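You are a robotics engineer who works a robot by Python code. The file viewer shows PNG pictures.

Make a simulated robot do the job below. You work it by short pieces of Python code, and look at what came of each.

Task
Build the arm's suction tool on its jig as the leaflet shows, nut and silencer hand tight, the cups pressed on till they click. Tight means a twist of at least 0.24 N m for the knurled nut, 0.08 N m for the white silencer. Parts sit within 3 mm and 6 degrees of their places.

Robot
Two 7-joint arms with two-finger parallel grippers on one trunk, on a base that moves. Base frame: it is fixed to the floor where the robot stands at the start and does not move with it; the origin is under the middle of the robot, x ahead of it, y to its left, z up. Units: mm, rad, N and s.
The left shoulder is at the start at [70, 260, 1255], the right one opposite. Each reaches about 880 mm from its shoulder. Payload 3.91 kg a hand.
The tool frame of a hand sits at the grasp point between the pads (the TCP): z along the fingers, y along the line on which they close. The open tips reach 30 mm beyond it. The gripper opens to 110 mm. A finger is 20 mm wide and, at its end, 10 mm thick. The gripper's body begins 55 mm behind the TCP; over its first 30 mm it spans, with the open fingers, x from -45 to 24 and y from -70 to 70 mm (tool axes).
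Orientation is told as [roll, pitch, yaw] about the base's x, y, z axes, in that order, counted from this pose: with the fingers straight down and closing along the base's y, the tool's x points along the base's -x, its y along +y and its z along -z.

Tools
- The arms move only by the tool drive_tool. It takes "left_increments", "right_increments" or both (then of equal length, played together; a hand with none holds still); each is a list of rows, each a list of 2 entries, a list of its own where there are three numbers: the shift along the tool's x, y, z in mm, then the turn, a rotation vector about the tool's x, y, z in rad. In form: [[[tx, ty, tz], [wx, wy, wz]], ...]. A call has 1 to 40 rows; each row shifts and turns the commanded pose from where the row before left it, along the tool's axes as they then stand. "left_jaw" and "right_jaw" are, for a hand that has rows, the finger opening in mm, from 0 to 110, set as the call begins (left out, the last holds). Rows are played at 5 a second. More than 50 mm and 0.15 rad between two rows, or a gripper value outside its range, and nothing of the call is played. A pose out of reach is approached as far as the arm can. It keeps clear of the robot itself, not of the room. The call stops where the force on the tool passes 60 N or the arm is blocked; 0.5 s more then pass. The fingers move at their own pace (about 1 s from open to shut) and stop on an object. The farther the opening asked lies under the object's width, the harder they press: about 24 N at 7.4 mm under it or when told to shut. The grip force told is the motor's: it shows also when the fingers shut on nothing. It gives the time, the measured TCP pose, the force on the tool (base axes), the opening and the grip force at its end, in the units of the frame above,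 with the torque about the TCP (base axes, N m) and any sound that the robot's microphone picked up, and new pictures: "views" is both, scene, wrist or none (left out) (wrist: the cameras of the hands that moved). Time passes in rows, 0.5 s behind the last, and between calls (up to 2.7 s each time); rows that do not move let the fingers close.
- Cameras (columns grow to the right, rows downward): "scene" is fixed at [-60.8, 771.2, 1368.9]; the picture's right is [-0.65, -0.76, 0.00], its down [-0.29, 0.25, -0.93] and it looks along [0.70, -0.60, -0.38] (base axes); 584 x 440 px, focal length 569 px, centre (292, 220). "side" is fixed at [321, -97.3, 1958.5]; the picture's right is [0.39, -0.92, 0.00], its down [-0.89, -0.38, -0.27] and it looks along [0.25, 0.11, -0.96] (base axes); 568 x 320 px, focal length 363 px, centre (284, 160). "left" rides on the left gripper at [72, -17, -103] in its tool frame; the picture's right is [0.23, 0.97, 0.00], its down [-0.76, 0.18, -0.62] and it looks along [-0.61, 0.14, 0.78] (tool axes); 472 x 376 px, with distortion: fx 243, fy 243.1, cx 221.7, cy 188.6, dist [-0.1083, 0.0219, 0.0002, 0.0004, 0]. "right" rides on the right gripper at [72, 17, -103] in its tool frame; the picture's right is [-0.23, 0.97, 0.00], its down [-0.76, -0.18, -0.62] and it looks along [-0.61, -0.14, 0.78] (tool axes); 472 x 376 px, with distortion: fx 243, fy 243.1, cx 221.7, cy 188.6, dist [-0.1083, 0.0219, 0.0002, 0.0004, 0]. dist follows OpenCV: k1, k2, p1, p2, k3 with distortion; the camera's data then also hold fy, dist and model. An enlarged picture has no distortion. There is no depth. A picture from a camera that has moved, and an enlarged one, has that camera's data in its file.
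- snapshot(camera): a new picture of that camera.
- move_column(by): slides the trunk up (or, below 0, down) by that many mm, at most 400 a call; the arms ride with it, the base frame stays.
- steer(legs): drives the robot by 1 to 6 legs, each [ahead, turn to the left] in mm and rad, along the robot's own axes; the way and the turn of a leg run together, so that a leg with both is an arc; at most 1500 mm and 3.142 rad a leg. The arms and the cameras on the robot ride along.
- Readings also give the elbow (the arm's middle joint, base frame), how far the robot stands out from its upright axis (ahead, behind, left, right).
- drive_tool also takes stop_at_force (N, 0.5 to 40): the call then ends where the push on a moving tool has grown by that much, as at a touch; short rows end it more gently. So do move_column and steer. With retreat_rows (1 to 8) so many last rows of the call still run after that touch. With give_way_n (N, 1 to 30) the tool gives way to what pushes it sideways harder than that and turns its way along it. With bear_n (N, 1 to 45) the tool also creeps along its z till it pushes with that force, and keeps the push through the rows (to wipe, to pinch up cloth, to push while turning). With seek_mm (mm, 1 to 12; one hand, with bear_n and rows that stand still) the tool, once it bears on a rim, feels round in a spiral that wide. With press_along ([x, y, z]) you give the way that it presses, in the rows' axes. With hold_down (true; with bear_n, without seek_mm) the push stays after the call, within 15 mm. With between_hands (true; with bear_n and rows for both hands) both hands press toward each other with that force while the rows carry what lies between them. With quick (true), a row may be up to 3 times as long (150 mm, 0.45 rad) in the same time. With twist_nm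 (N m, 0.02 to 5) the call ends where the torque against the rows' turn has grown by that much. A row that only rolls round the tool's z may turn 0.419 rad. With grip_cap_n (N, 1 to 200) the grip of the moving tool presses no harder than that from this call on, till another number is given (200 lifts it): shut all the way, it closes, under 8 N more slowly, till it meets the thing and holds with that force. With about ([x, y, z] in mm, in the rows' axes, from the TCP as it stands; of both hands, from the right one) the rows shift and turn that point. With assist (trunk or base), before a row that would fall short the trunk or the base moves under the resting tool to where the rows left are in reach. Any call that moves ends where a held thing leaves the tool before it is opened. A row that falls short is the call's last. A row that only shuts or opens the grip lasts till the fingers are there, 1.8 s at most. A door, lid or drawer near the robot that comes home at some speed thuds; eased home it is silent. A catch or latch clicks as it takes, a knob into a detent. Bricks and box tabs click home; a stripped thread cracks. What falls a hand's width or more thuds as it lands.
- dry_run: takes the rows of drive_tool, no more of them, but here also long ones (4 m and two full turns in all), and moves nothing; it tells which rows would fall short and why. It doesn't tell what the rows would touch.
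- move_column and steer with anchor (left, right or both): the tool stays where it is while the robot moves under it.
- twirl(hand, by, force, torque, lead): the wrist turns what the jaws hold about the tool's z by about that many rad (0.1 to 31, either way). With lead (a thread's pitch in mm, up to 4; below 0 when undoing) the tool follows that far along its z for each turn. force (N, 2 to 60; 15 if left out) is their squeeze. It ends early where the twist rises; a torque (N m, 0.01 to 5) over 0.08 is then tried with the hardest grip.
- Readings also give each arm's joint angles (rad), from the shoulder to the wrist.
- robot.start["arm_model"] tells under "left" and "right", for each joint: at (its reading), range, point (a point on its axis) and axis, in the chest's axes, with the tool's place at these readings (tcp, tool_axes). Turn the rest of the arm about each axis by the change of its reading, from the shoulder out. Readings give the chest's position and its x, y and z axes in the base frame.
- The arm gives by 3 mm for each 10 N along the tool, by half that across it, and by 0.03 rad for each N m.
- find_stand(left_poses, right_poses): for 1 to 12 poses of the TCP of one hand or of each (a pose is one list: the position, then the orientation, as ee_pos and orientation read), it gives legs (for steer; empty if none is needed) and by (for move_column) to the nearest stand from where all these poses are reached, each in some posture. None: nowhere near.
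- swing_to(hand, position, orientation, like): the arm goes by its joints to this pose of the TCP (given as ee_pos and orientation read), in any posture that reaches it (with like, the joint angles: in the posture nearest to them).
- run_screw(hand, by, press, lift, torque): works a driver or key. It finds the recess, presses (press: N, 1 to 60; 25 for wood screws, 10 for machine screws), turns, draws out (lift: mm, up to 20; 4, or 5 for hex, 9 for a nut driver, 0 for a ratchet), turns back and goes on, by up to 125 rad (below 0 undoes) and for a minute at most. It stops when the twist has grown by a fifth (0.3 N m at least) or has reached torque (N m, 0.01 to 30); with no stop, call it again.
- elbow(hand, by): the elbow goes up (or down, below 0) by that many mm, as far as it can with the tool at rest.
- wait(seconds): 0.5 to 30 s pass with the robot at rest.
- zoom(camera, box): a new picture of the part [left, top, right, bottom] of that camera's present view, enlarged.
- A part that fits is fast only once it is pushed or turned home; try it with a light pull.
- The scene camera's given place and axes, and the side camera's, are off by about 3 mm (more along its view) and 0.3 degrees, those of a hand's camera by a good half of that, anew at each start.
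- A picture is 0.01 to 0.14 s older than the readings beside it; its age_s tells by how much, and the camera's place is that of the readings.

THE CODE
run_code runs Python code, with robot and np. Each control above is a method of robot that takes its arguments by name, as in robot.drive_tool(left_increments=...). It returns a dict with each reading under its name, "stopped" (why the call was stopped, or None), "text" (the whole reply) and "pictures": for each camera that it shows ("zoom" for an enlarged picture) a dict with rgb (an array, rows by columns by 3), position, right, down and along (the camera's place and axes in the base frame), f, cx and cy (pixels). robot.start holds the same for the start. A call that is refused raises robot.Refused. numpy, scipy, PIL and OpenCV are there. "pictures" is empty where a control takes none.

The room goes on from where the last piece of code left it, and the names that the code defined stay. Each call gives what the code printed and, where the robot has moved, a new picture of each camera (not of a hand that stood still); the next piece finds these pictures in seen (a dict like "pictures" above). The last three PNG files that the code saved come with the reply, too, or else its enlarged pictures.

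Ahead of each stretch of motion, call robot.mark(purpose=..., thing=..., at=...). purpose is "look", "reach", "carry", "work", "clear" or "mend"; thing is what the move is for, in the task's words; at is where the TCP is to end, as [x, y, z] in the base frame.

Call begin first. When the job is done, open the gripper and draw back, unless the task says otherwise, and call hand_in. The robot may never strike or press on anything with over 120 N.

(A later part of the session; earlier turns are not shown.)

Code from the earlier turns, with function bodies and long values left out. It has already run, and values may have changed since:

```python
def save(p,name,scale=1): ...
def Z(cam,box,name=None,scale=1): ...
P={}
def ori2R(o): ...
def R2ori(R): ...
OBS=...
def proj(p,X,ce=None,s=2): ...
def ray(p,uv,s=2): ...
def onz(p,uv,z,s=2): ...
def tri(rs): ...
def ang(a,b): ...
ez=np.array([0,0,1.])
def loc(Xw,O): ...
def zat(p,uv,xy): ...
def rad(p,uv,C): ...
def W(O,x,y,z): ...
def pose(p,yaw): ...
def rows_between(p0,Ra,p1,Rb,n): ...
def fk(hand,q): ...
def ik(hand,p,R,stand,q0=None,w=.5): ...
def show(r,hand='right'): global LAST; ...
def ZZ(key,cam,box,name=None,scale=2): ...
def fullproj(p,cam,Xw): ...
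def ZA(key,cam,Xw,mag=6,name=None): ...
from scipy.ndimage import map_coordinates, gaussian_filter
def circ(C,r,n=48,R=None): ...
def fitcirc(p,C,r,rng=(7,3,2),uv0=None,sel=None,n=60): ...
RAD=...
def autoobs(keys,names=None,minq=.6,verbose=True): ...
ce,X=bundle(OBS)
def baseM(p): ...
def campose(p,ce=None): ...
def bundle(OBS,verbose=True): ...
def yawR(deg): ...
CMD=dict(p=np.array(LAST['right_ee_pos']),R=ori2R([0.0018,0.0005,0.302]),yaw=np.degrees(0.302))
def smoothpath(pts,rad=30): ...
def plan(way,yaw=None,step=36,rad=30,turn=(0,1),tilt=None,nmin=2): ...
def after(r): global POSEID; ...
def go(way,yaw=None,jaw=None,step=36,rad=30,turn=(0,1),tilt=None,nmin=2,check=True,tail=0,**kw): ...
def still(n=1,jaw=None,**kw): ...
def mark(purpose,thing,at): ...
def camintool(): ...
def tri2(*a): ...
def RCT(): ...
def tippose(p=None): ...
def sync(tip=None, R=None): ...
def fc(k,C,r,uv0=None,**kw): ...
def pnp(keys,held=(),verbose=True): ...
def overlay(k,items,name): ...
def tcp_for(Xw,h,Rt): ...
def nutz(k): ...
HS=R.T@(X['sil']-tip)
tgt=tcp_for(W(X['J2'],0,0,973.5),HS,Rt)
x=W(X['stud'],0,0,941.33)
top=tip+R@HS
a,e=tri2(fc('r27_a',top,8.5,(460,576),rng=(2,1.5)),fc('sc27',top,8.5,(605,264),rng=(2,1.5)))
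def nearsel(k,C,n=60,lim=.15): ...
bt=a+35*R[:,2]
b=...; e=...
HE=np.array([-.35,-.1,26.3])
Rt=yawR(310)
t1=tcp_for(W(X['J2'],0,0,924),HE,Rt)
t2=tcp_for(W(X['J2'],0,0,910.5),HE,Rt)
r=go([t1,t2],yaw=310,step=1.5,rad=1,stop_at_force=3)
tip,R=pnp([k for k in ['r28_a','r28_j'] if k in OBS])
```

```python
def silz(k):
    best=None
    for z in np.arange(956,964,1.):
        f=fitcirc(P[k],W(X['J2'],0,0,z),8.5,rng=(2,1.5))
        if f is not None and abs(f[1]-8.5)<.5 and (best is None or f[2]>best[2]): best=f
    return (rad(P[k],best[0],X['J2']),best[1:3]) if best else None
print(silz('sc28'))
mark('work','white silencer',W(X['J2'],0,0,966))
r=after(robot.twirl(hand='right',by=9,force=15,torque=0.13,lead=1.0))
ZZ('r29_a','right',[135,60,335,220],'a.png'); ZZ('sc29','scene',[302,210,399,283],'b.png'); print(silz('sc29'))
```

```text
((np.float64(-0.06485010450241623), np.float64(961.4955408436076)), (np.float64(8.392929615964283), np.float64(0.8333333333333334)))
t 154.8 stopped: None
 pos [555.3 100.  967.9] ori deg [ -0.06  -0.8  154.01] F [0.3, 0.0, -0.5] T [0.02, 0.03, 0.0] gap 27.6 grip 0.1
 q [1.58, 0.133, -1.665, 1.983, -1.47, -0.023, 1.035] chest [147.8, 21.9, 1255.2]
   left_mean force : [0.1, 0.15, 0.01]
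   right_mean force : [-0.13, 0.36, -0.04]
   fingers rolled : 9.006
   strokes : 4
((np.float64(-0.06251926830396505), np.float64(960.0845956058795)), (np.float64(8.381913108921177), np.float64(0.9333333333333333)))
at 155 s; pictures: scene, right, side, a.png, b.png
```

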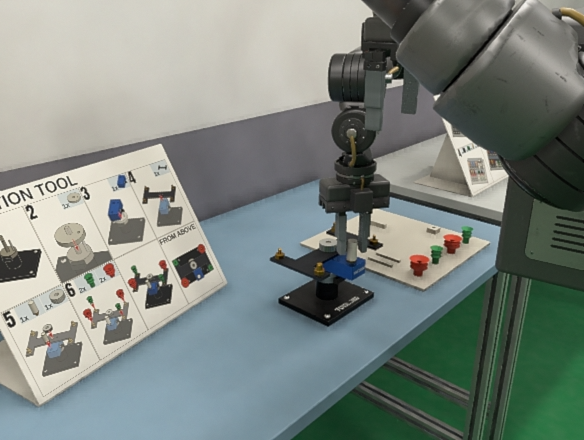

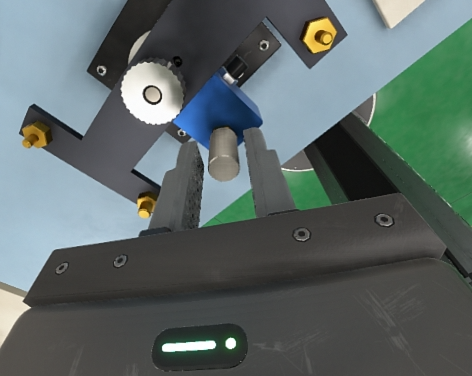

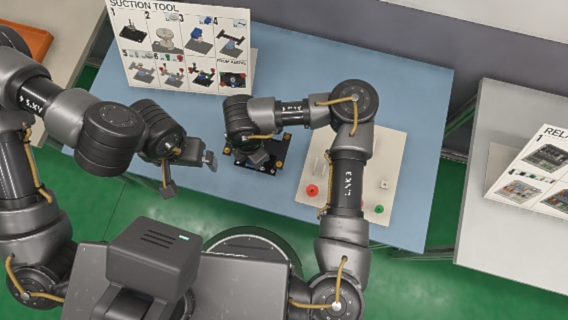

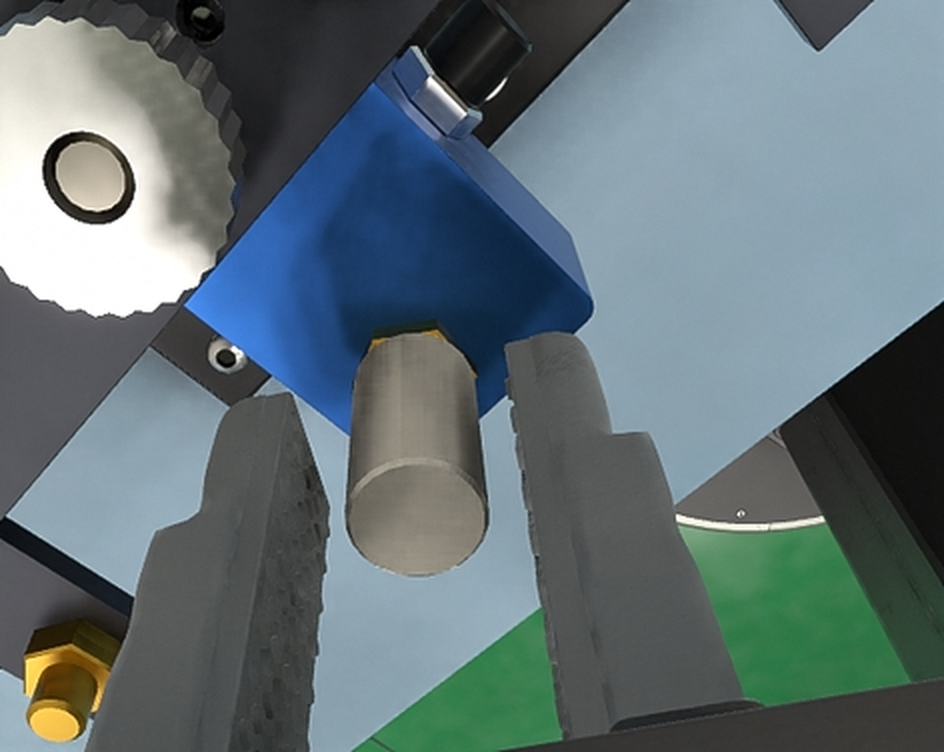

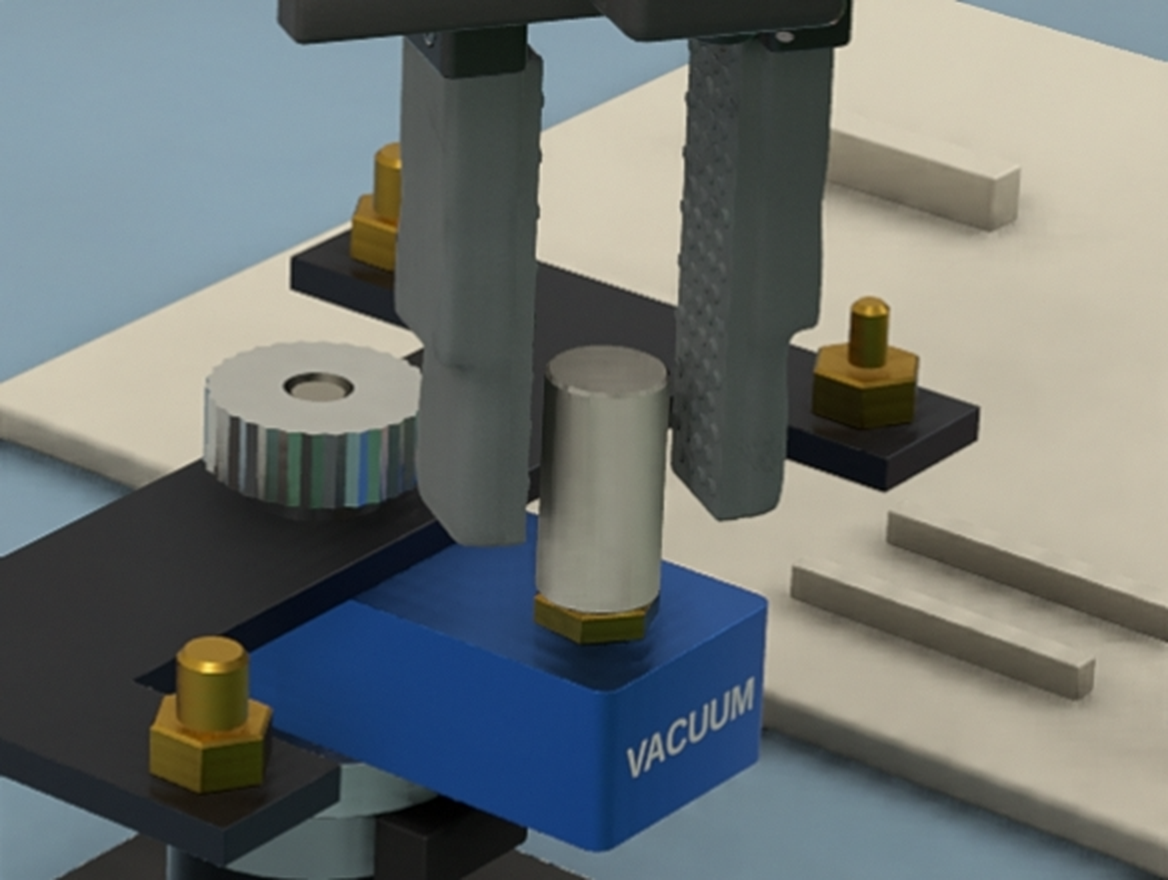

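```python
mark('work','white silencer',W(X['J2'],0,0,966))
r=after(robot.twirl(hand='right',by=20,force=15,torque=0.13,lead=1.0))
ZZ('r30_a','right',[105,30,345,221],'a.png'); ZZ('sc30','scene',[302,210,399,283],'b.png'); print(silz('sc30'))
```

```text
t 183.3 stopped: the twist at the wrist rose to the torque asked for
 pos [553.7 100.5 966. ] ori deg [  -0.4    -0.92 -152.18] F [-0.2, 0.4, 0.2] T [-0.01, -0.01, 0.01] gap 27.6 grip 0.1
 q [1.595, 0.127, -1.696, 1.972, -1.44, -0.009, 0.091] chest [147.8, 21.9, 1255.2]
   left_mean force : [-0.44, -0.09, 0.18]
   right_mean force : [-0.34, 0.07, 0.23]
   fingers rolled : 9.46
   strokes : 6
((np.float64(0.37830941183497396), np.float64(957.600731585115)), (np.float64(8.769022254591945), np.float64(0.5)))
at 183 s; pictures: scene, right, side, a.png, b.png
```

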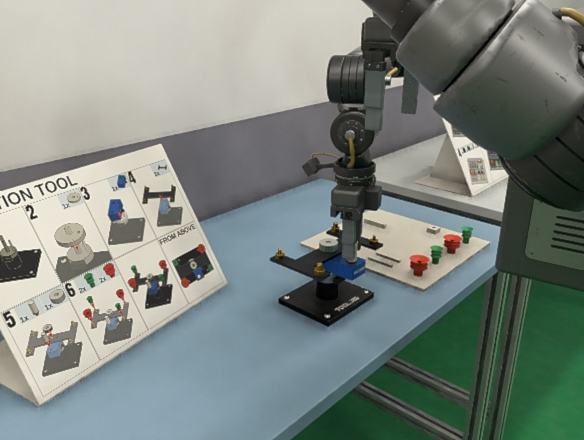

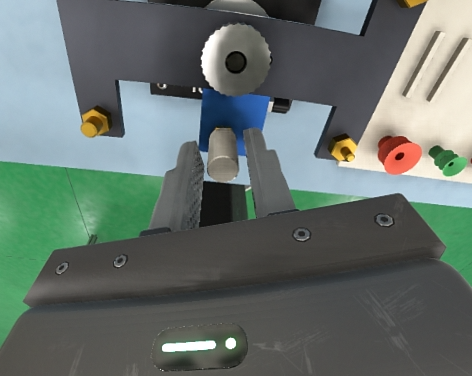

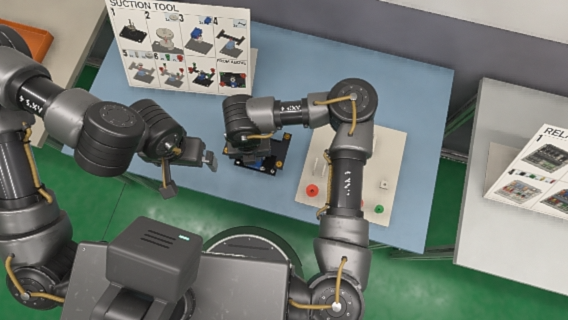

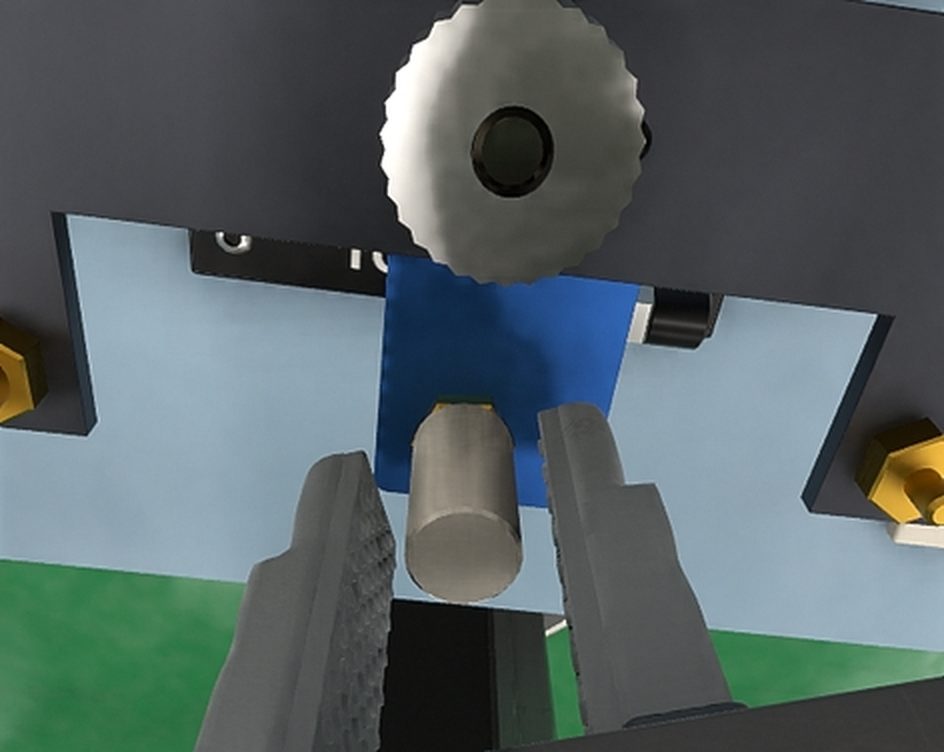

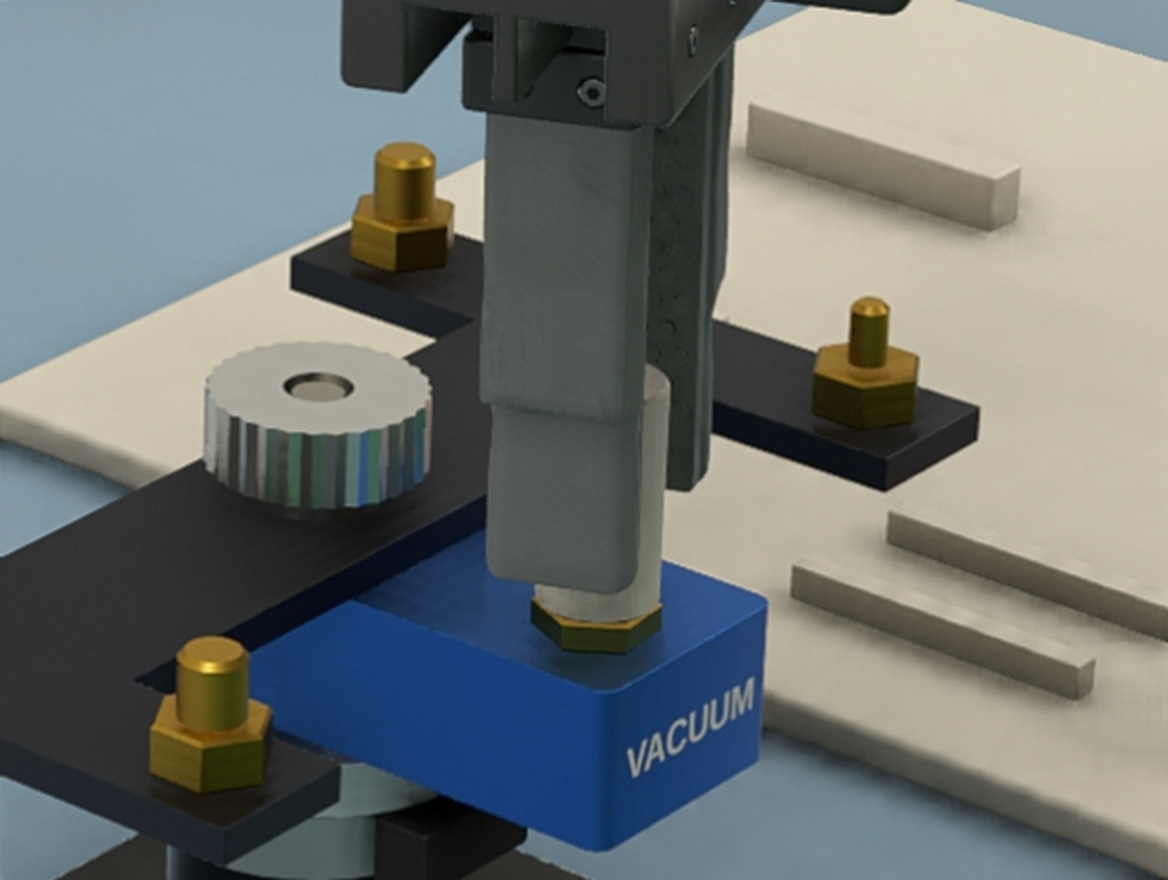

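```python
ZZ('r30_l','right',[50,85,140,157]); ZZ('r30_r','right',[315,105,472,230])
autoobs(['r30_a'],names=['N']); X['g1h']=X['g1']-5.95*ez; RAD['g1h']=3.05; RAD['g2h']=3.05; autoobs(['r30_r'],names=['r1h','g1h'])
tip,R=pnp(['r30_a','r30_r'])
for n,(x,y,rr) in dict(FL=(-45,80,3.7),BL=(45,80,1.7),FR=(-45,-80,1.7),BR=(45,-80,3.7)).items():
    uvs={'FL':[('sc25j',(482,536)),('sd25j',(243,324)),('r27_j',(385,81))],'BL':[('sc25j',(149,407)),('sd25j',(335,55)),('r27_j',(818,282))],'FR':[('sc25j',(936,295)),('sd25j',(761,463))],'BR':[('sc25j',(614,191)),('sd25j',(841,184))]}[n]
    a,e=tri2(*uvs); print(n,a,e,loc(a,X['stud'])); X['m'+n]=a; RAD['m'+n]=rr
CMD['yaw']=208; sync(tip,R)
G=W(X['g1'],0,0,905)
mark('reach','green cup',W(G,0,0,870))
r=go([W(CMD['p'],0,0,1030),W(G,0,0,1000),G],yaw=285,jaw=42,rad=[38,70],turn=(.15,.92),step=34)
ZZ('r31_a','right',[135,50,315,193],'a.png'); ZZ('r31_b','right',[115,0,315,160]); ZZ('sc31','scene',[387,200,484,273],'b.png'); ZZ('sc31j','scene',[262,200,402,305],'c.png'); ZZ('sd31j','side',[202,116,317,181])
print(fitcirc(P['sc31'],X['g1'],13.4))
autoobs(['r31_a'],names=['g1','g1h']); autoobs(['r31_b'],names=['r1','r1h'])
tip,R=pnp([k for k in ['r31_a','r31_b'] if k in OBS]); print(R.T@(X['g1']-tip))
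```

```text
r30_a N r 5.33 q 1.00 [-1.08 -2.62] 
r30_r r1h r 5.10 q 1.00 [ 0.71 -1.94] 
r30_r g1h r 3.09 q 1.00 [ 0.53 -2.01] 
pnp [ 0.16  0.4   0.06  0.59 -0.52  0.44] res [ 0.17 -0.14 -0.48  0.18  0.26  0.15] 
 tip [555.24 100.23 936.21] ori [  -0.39   -1.02 -152.18] tip-reading [ 2.06 -0.23  0.21]
FL [551.92 180.7  942.27] [0.33, 0.54, 0.24] [-44.76  80.03 942.27]
BL [640.86 192.4  941.91] [0.22, 0.3, 0.42] [ 44.94  80.18 941.91]
FR [573.3   22.05 942.13] [0.04, 0.04] [-44.   -80.06 942.13]
BR [662.59  34.06 942.19] [0.23, 0.23] [ 46.1  -79.64 942.19]
tip [555.24 100.23 936.21] ori [  -0.39   -1.02 -152.18]
15 rows; cmd [ 561.19 -165.79  905.  ] 285
t 187.1 stopped: None
 pos [ 558.9 -164.2  903.4] ori deg [  0.     0.34 -75.11] F [-0.3, 0.3, -0.1] T [0.04, -0.01, 0.03] gap 41.6 grip 0.0
 q [1.754, 0.759, -2.32, 2.405, -1.023, -0.344, -1.602] chest [148.9, 22.1, 1255.3]
   right joints allow a turn about the tool's z of : [4.538, -1.396]
(array([599.37, 579.63]), np.float64(13.454838324045673), np.float64(0.8666666666666667), array([0.38, 0.36]))
r31_a g1 r 13.60 q 0.97 [ -5.81 -10.35] 
r31_a g1h r 3.15 q 1.00 [ -5.73 -10.25] 
r31_b r1 r 20.12 q 0.65 [ -7.37 -14.17] 
r31_b r1h r 5.18 q 1.00 [ -7.12 -14.66] 
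pnp [ 0.78  1.16  0.54 -0.68 -0.3   0.91] res [ 0.15 -0.02  0.22  0.09 -0.12 -0.57 -0.08  0.69] 
 tip [ 560.24 -165.03  874.33] ori [ -0.     0.36 -75.  ] tip-reading [ 1.38 -1.    0.93]
[-1.05  0.73 10.93]
at 187 s; pictures: scene, right, side, a.png, b.png, c.png
```

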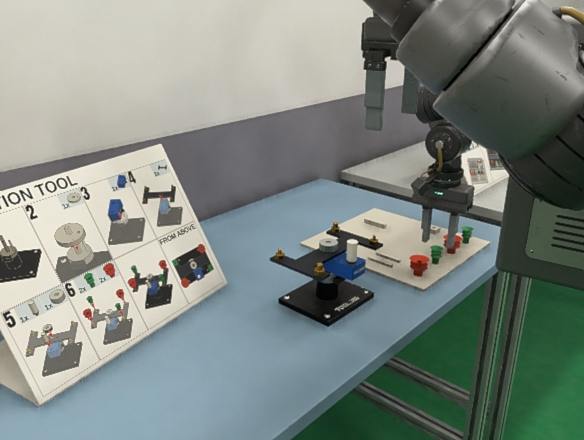

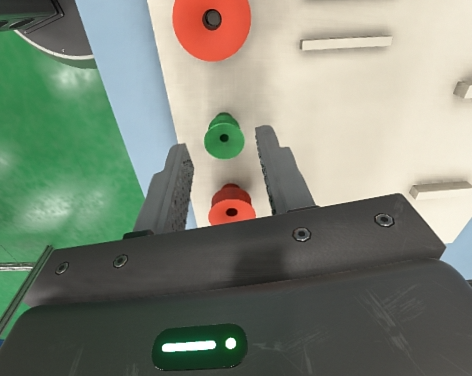

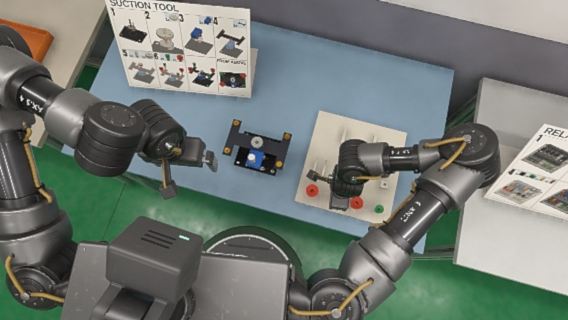

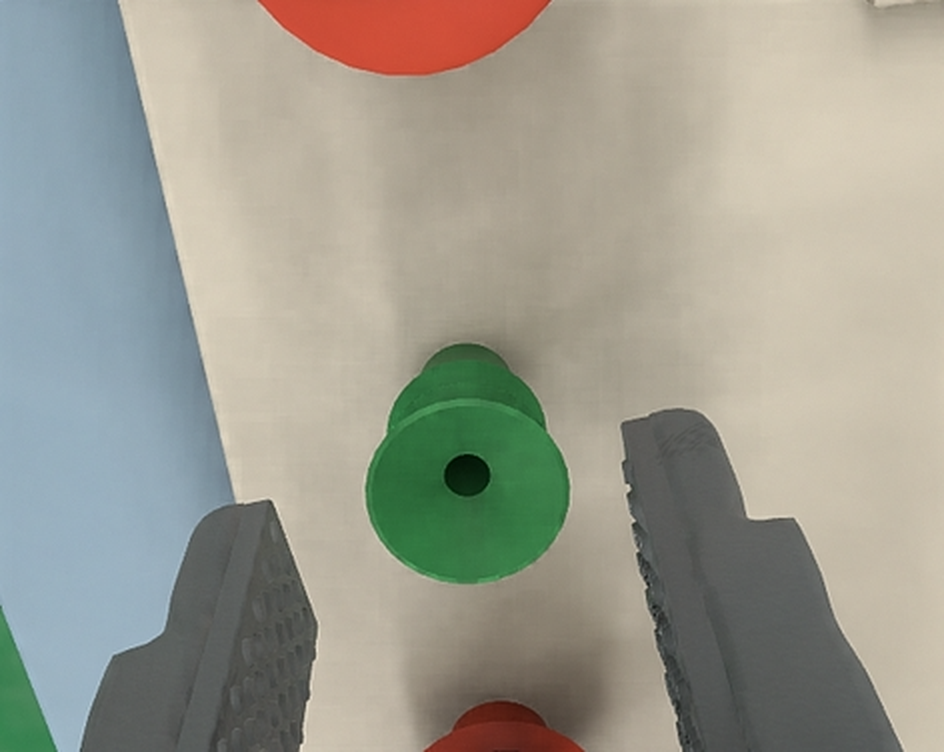

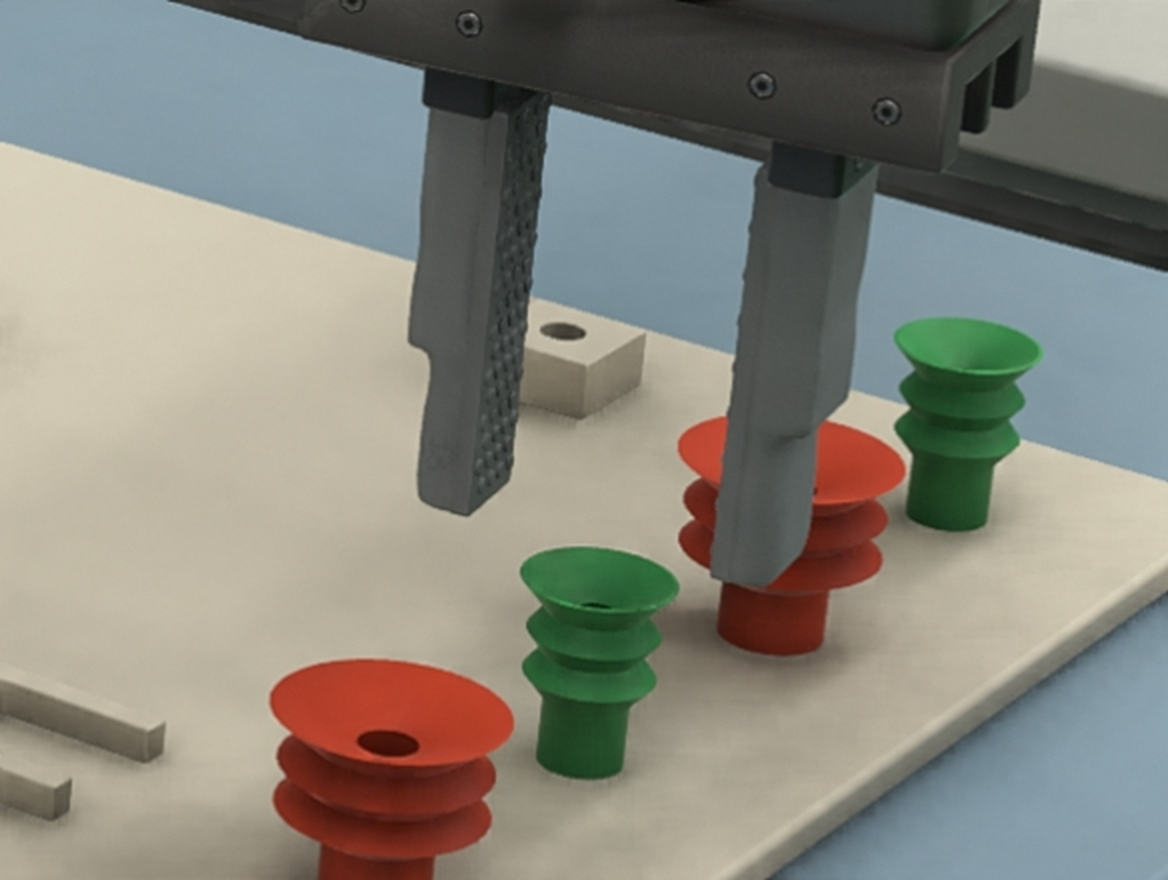

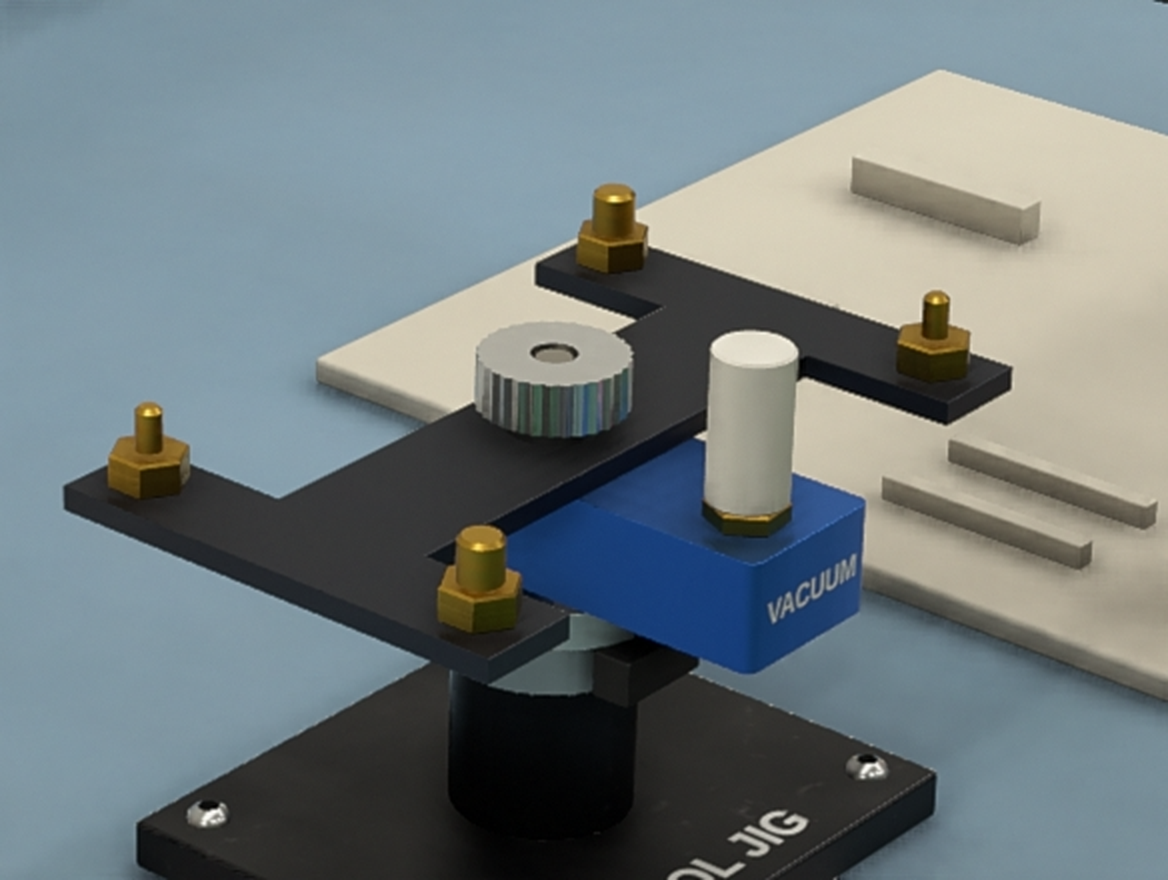

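```python
print('silencer top',silz('sc31j'))
sync(tip,R)
G=W(X['g1'],0,0,869)
mark('reach','green cup',G)
r=go([G],yaw=285,step=8)
ZZ('r32_a','right',[135,80,315,223]); ZZ('r32_b','right',[115,0,315,160])
autoobs(['r32_a'],names=['g1','g1h']); autoobs(['r32_b'],names=['r1h'])
tip,R=pnp([k for k in ['r32_a','r32_b'] if k in OBS]); e=R.T@(X['g1']-tip); print(e)
if 'r32_a' in OBS and np.linalg.norm(e[:2])<2: r=still(1,jaw=0)
ZZ('r33_a','right',[135,80,315,223],'a.png'); ZZ('sc33','scene',[387,200,484,273],'b.png')
```

```text
silencer top ((np.float64(-0.046892785560543965), np.float64(958.4715238492101)), (np.float64(8.717194294886056), np.float64(0.9833333333333333)))
tip [ 560.24 -165.03  874.33] ori [ -0.     0.36 -75.  ]
7 rows; cmd [ 561.19 -165.79  869.  ] 285
t 188.8 stopped: None
 pos [ 559.1 -165.4  866.2] ori deg [  0.17   0.   -75.06] F [-0.4, 0.7, 0.8] T [0.0, -0.02, -0.02] gap 41.6 grip 0.1
 q [1.578, 0.796, -2.194, 2.335, -1.093, -0.414, -1.662] chest [147.8, 21.4, 1254.9]
   right joints allow a turn about the tool's z of : [4.538, -1.222]
r32_a g1 r 13.52 q 0.92 [ -7.32 -10.95] 
r32_a g1h r 3.14 q 1.00 [ -7.01 -10.67] 
r32_b r1h r 5.13 q 1.00 [ -8.35 -10.64] 
pnp [ 0.82  1.15 -0.32 -0.3  -0.41 -0.06] res [ 0.16  0.02  0.12  0.21 -0.14 -0.06] 
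 tip [ 561.35 -166.18  838.61] ori [  0.22  -0.01 -75.01] tip-reading [ 2.17 -0.81  2.41]
[  0.42   0.04 -24.78]
t 189.6 stopped: None
 pos [ 560.6 -165.3  867.4] ori deg [  0.17   0.   -75.06] F [0.5, -0.4, -0.2] T [0.0, 0.03, -0.01] gap 25.3 grip 23.8
 q [1.58, 0.798, -2.192, 2.337, -1.094, -0.41, -1.662] chest [147.8, 21.4, 1254.9]
   left_mean force : [0.23, -0.05, 0.06]
   right_mean force : [-0.1, 0.31, 0.18]
   right joints allow a turn about the tool's z of : [4.538, -1.222]
at 190 s; pictures: scene, right, side, a.png, b.png
```

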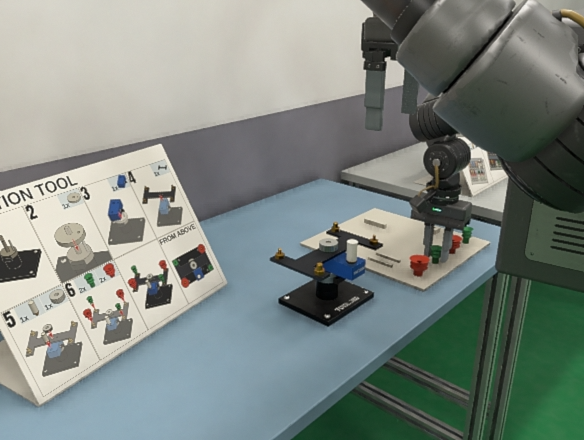

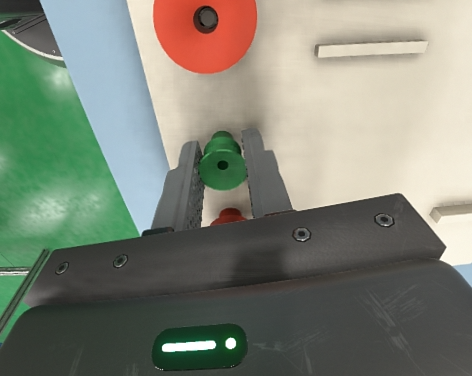

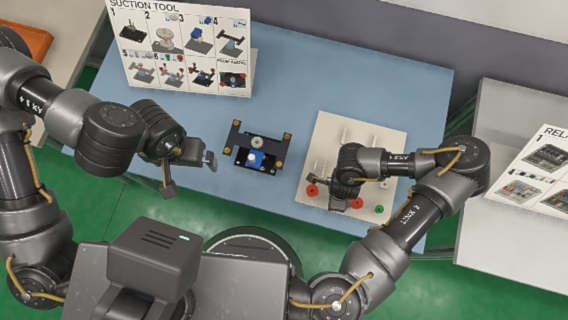

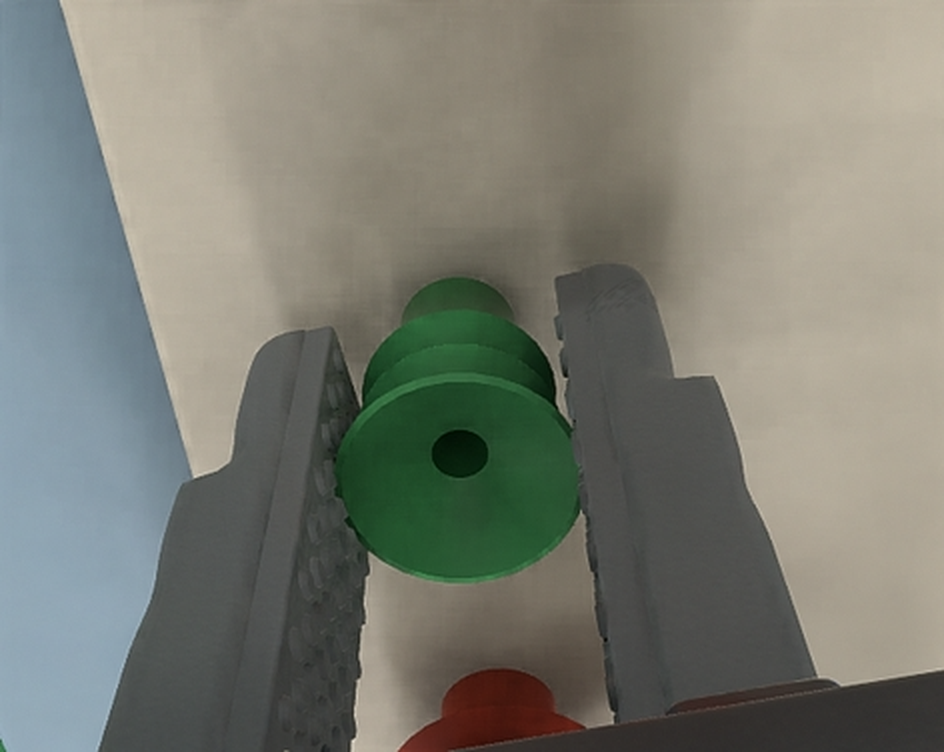

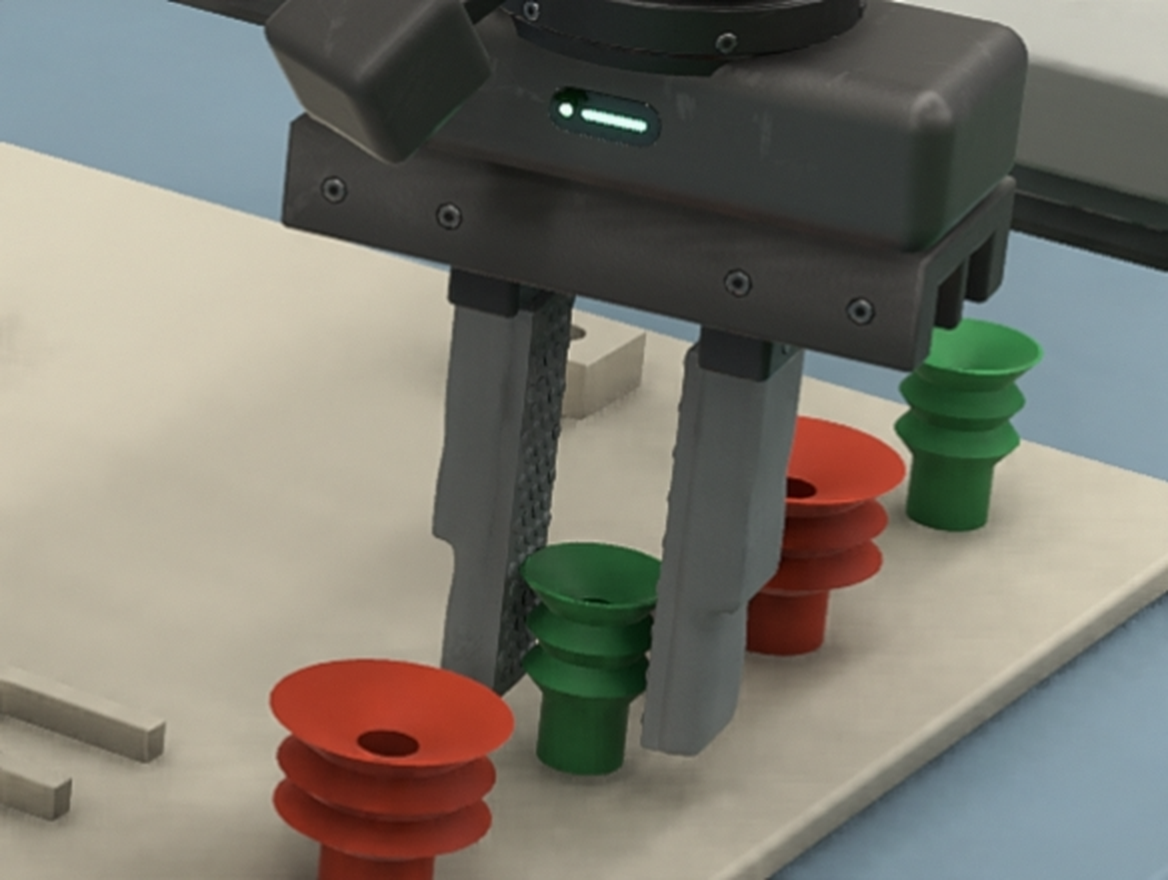

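```python
HT=e.copy(); HT[1]=0
sync(tip,R); Rt=yawR(285)
tgt=tcp_for(W(X['mBL'],0,0,983),HT,Rt)
mark('carry','green cup',W(tgt,0,0,982))
r=go([W(CMD['p'],0,0,1025),W(tgt,0,0,1025),tgt],yaw=285,rad=[80,35],step=32)
ZZ('r34_a','right',[135,80,315,223],'a.png'); ZZ('r34_j','right',[20,60,300,260],'c.png'); ZA('sc34','scene',W(X['mBL'],0,0,960),name='b.png');
```

```text
tip [ 561.35 -166.18  838.61] ori [  0.22  -0.01 -75.01]
19 rows; cmd [640.97 192.   988.22] 285
t 194.0 stopped: None
 pos [638.8 193.  985.8] ori deg [ -0.11  -0.11 -75.23] F [-0.4, 0.0, -0.5] T [0.01, 0.01, 0.0] gap 25.3 grip 23.7
 q [1.888, -0.138, -2.143, 1.47, -0.986, 0.375, -1.471] chest [148.2, 22.7, 1255.2]
   right joints allow a turn about the tool's z of : [4.538, -1.745]
at 194 s; pictures: scene, right, side, a.png, c.png, b.png
```

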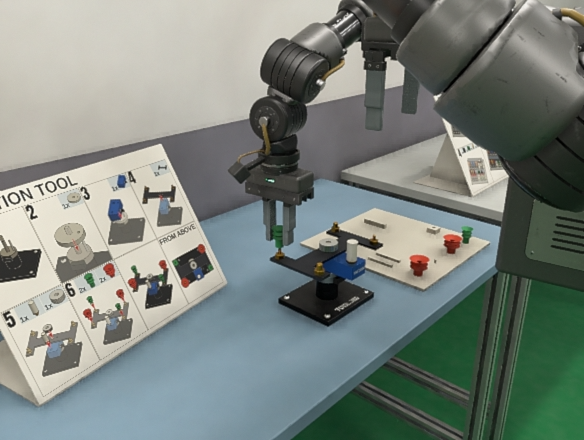

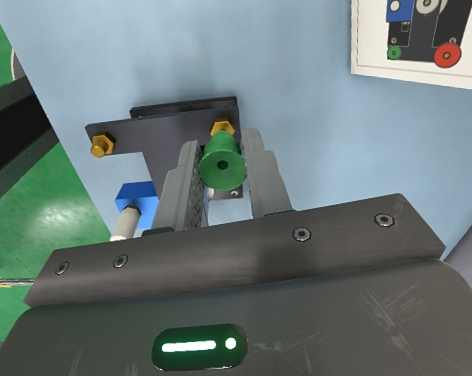

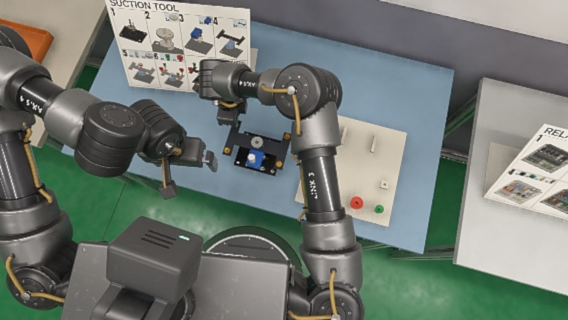

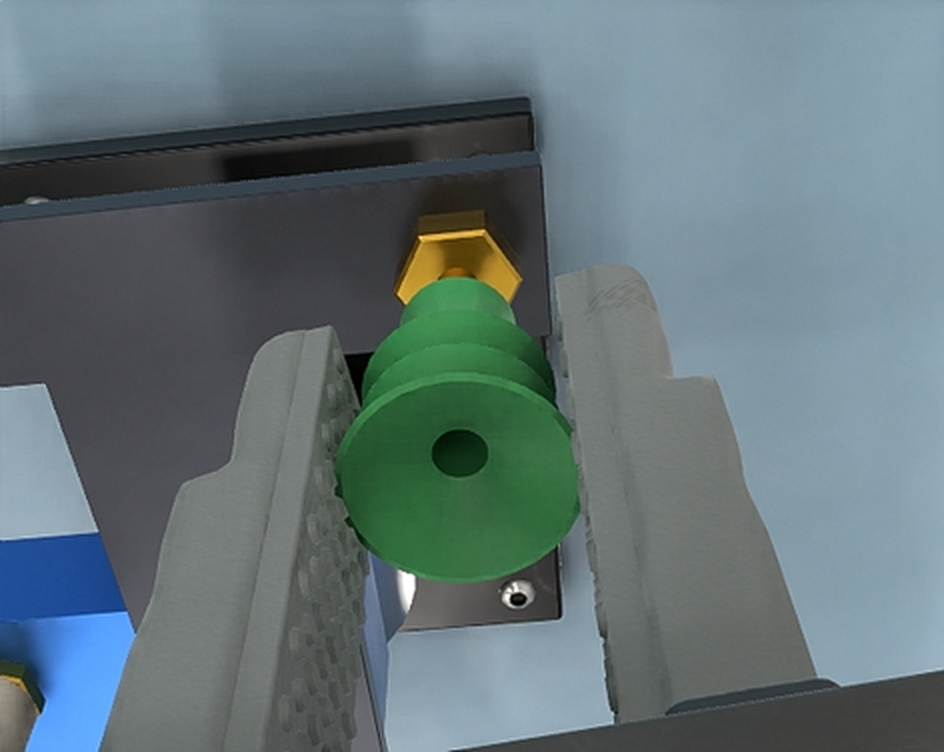

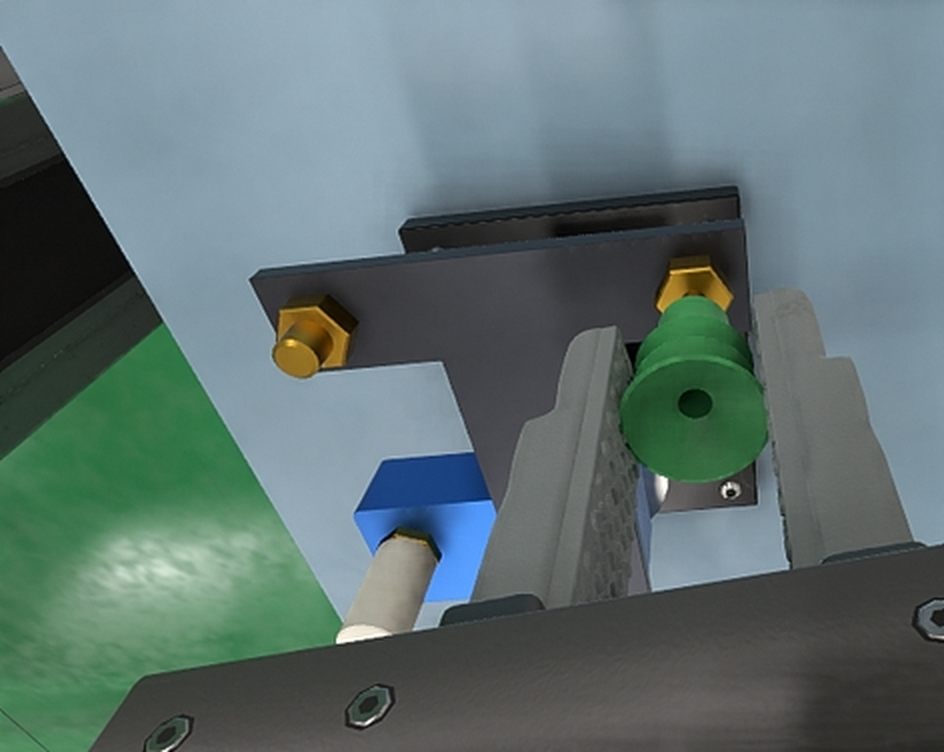

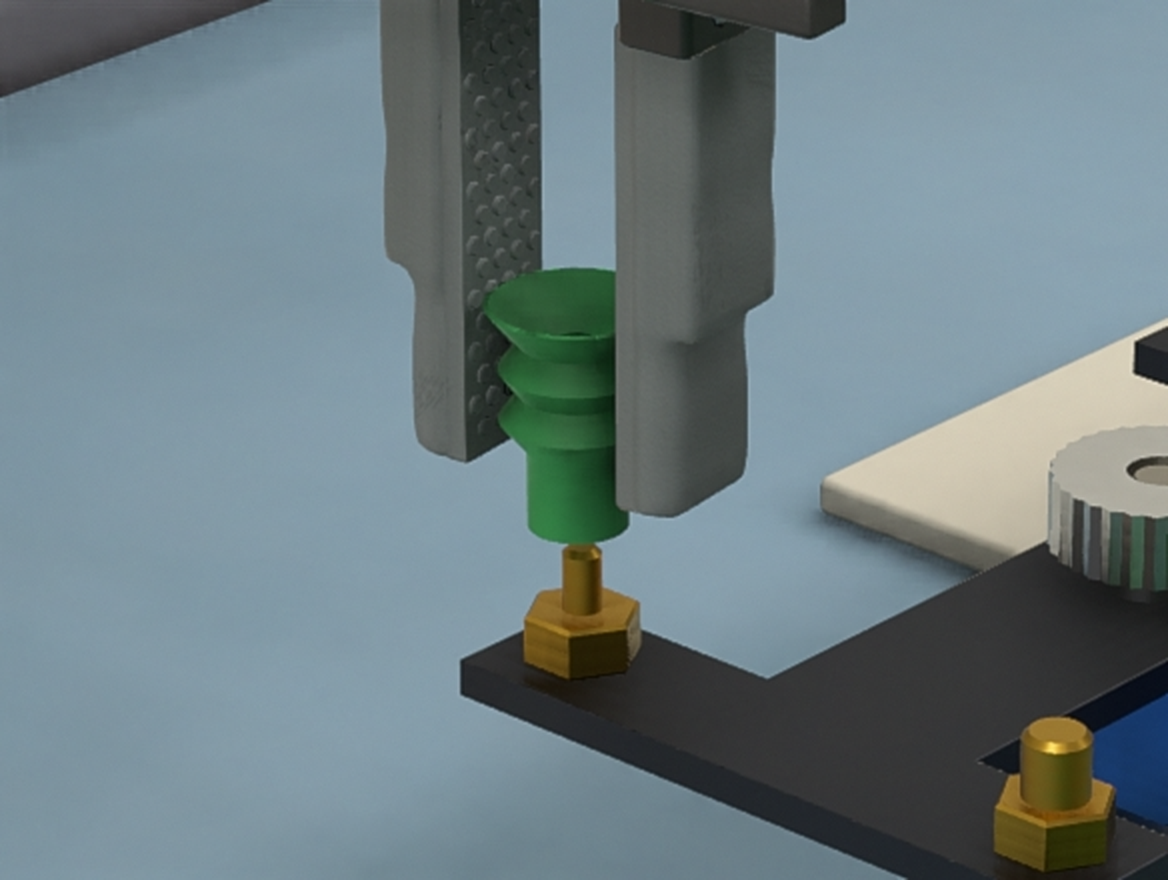

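```python
def edges(k,C,r,zs,w=1.2):
    # sideways offset (mm) of an upright cylinder's outline from C, as seen in picture k
    p=P[k]; im=gaussian_filter(p['rgb'].astype(float),(.7,.7,0)); o,_=campose(p)
    d=C[:2]-o[:2]; D=np.linalg.norm(d); d/=D; n=np.array([d[1],-d[0],0]); back=-np.r_[d,0]*r*r/D
    out=[]
    for sg in(-1,1):
        ts=sg*r+np.arange(-w,w,.03); g=0
        for z in zs:
            uv=proj(p,np.array([C[0],C[1],z])+back+ts[:,None]*n,s=1)
            v=np.stack([map_coordinates(im[...,c],[uv[:,1]-.5,uv[:,0]-.5],order=3) for c in range(3)],-1); g=g+np.linalg.norm(np.gradient(v,axis=0),axis=1)
        out.append(ts[g.argmax()])
    return round(float(np.mean(out)),2),round(float(out[1]-out[0])/2,2),n[:2]
for n,rr in dict(mBL=2.8,mFL=4.8,mFR=2.8,mBR=4.8).items():
    k='sc34' if n in('mBL','mFL') else 'sc30'
    s,r_,nn=edges(k,X[n],rr,np.arange(936,940,.5)); print(n,s,r_,nn); X[n][:2]+=s*nn; X[n][2]=942.2; print(loc(X[n],X['stud']))
OBS['r34_j']={'mFL':tuple(fc('r34_j',X['mFL'],3.8,(295,358),rng=(1.5,1))[1])}
X['xBL']=W(X['mBL'],0,0,932.3); print('hex top z',zat(P['sc34'],(582,607),X['mBL']))
autoobs(['r34_a'],names=['sBR']); OBS.setdefault('r34_a',{})['xBL']=(458.5,285.5)
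tip,R=pnp(['r34_a','r34_j'])
def cuppose(kr,ks,tip,R,HT,rr,rn,rh):
    t=tip+R@HT
    a,e=tri2(fc(kr,t,rr),fc(ks,t,rr)); print('rim',a,e,R.T@(a-tip))
    bt=a+35*R[:,2]
    f1=fc(kr,bt,rn,sel=nearsel(kr,bt,lim=.1),rng=(3,2)); f2=fc(ks,bt,rn,sel=nearsel(ks,bt,lim=-.05),rng=(3,2))
    b,e=tri2(f1,f2); print('foot',b,e,R.T@(b-tip))
    h=fitcirc(P[kr],a+5.95*R[:,2],rh); print('inner hole',R.T@(onz(P[kr],h[0],a[2]-5.95)-tip))
    print('neck sideways in scene vs straight cup',edges(ks,bt,rn,np.arange(bt[2]+.5,bt[2]+3,.5)))
    overlay(kr,[(a,rr,(255,255,0)),(bt,rn,(255,255,0))],'a.png'); overlay(ks,[(a,rr,(255,255,0)),(bt,rn,(255,255,0))],'b.png')
    return a,b,bt
a,b,bt=cuppose('r34_a','sc34',tip,R,HT,13.45,7.45,3.1)
print(a-X['mBL'],b-X['mBL'],bt-X['mBL'])
```

```text
mBL -0.13 2.88 [-0.64 -0.77]
[ 45.04  80.27 942.2 ]
mFL 0.12 5.04 [-0.69 -0.72]
[-44.85  79.95 942.2 ]
mFR 0.23 2.91 [-0.76 -0.65]
[-44.19 -80.18 942.2 ]
mBR 0.36 4.92 [-0.71 -0.7 ]
[ 45.81 -79.86 942.2 ]
   r34_j [295.16 358.74] r 4.88 q 1.00
hex top z 932.5290579270663
r34_a sBR r 2.29 q 1.00 [-1.07  0.9 ] 
pnp [ 0.89  0.3   0.4   1.01 -1.8   0.24] res [ 0.09 -0.94  0.14 -0.1  -0.05  1.02] 
 tip [641.16 192.5  956.56] ori [ -0.01  -0.15 -75.03] tip-reading [ 2.4  -0.42  0.76]
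   r34_a [460.38 484.36] r 13.55 q 0.78
   sc34 [574.51 303.62] r 13.39 q 0.52
rim [640.97 193.34 981.54] [0.27, 0.27] [  0.8    0.03 -24.99]
   r34_a [457.96 331.4 ] r 7.51 q 0.47
   sc34 [578.16 522.9 ] r 7.42 q 0.52
foot [640.86 193.04 946.48] [0.19, 0.19] [ 0.62 -0.15 10.08]
inner hole [  0.53  -0.15 -19.04]
neck sideways in scene vs straight cup (0.12, 7.42, array([-0.63, -0.77]))
[ 0.03  0.84 39.34] [-0.08  0.54  4.28] [0.05 0.75 4.34]
at 194 s; pictures: a.png, b.png
```

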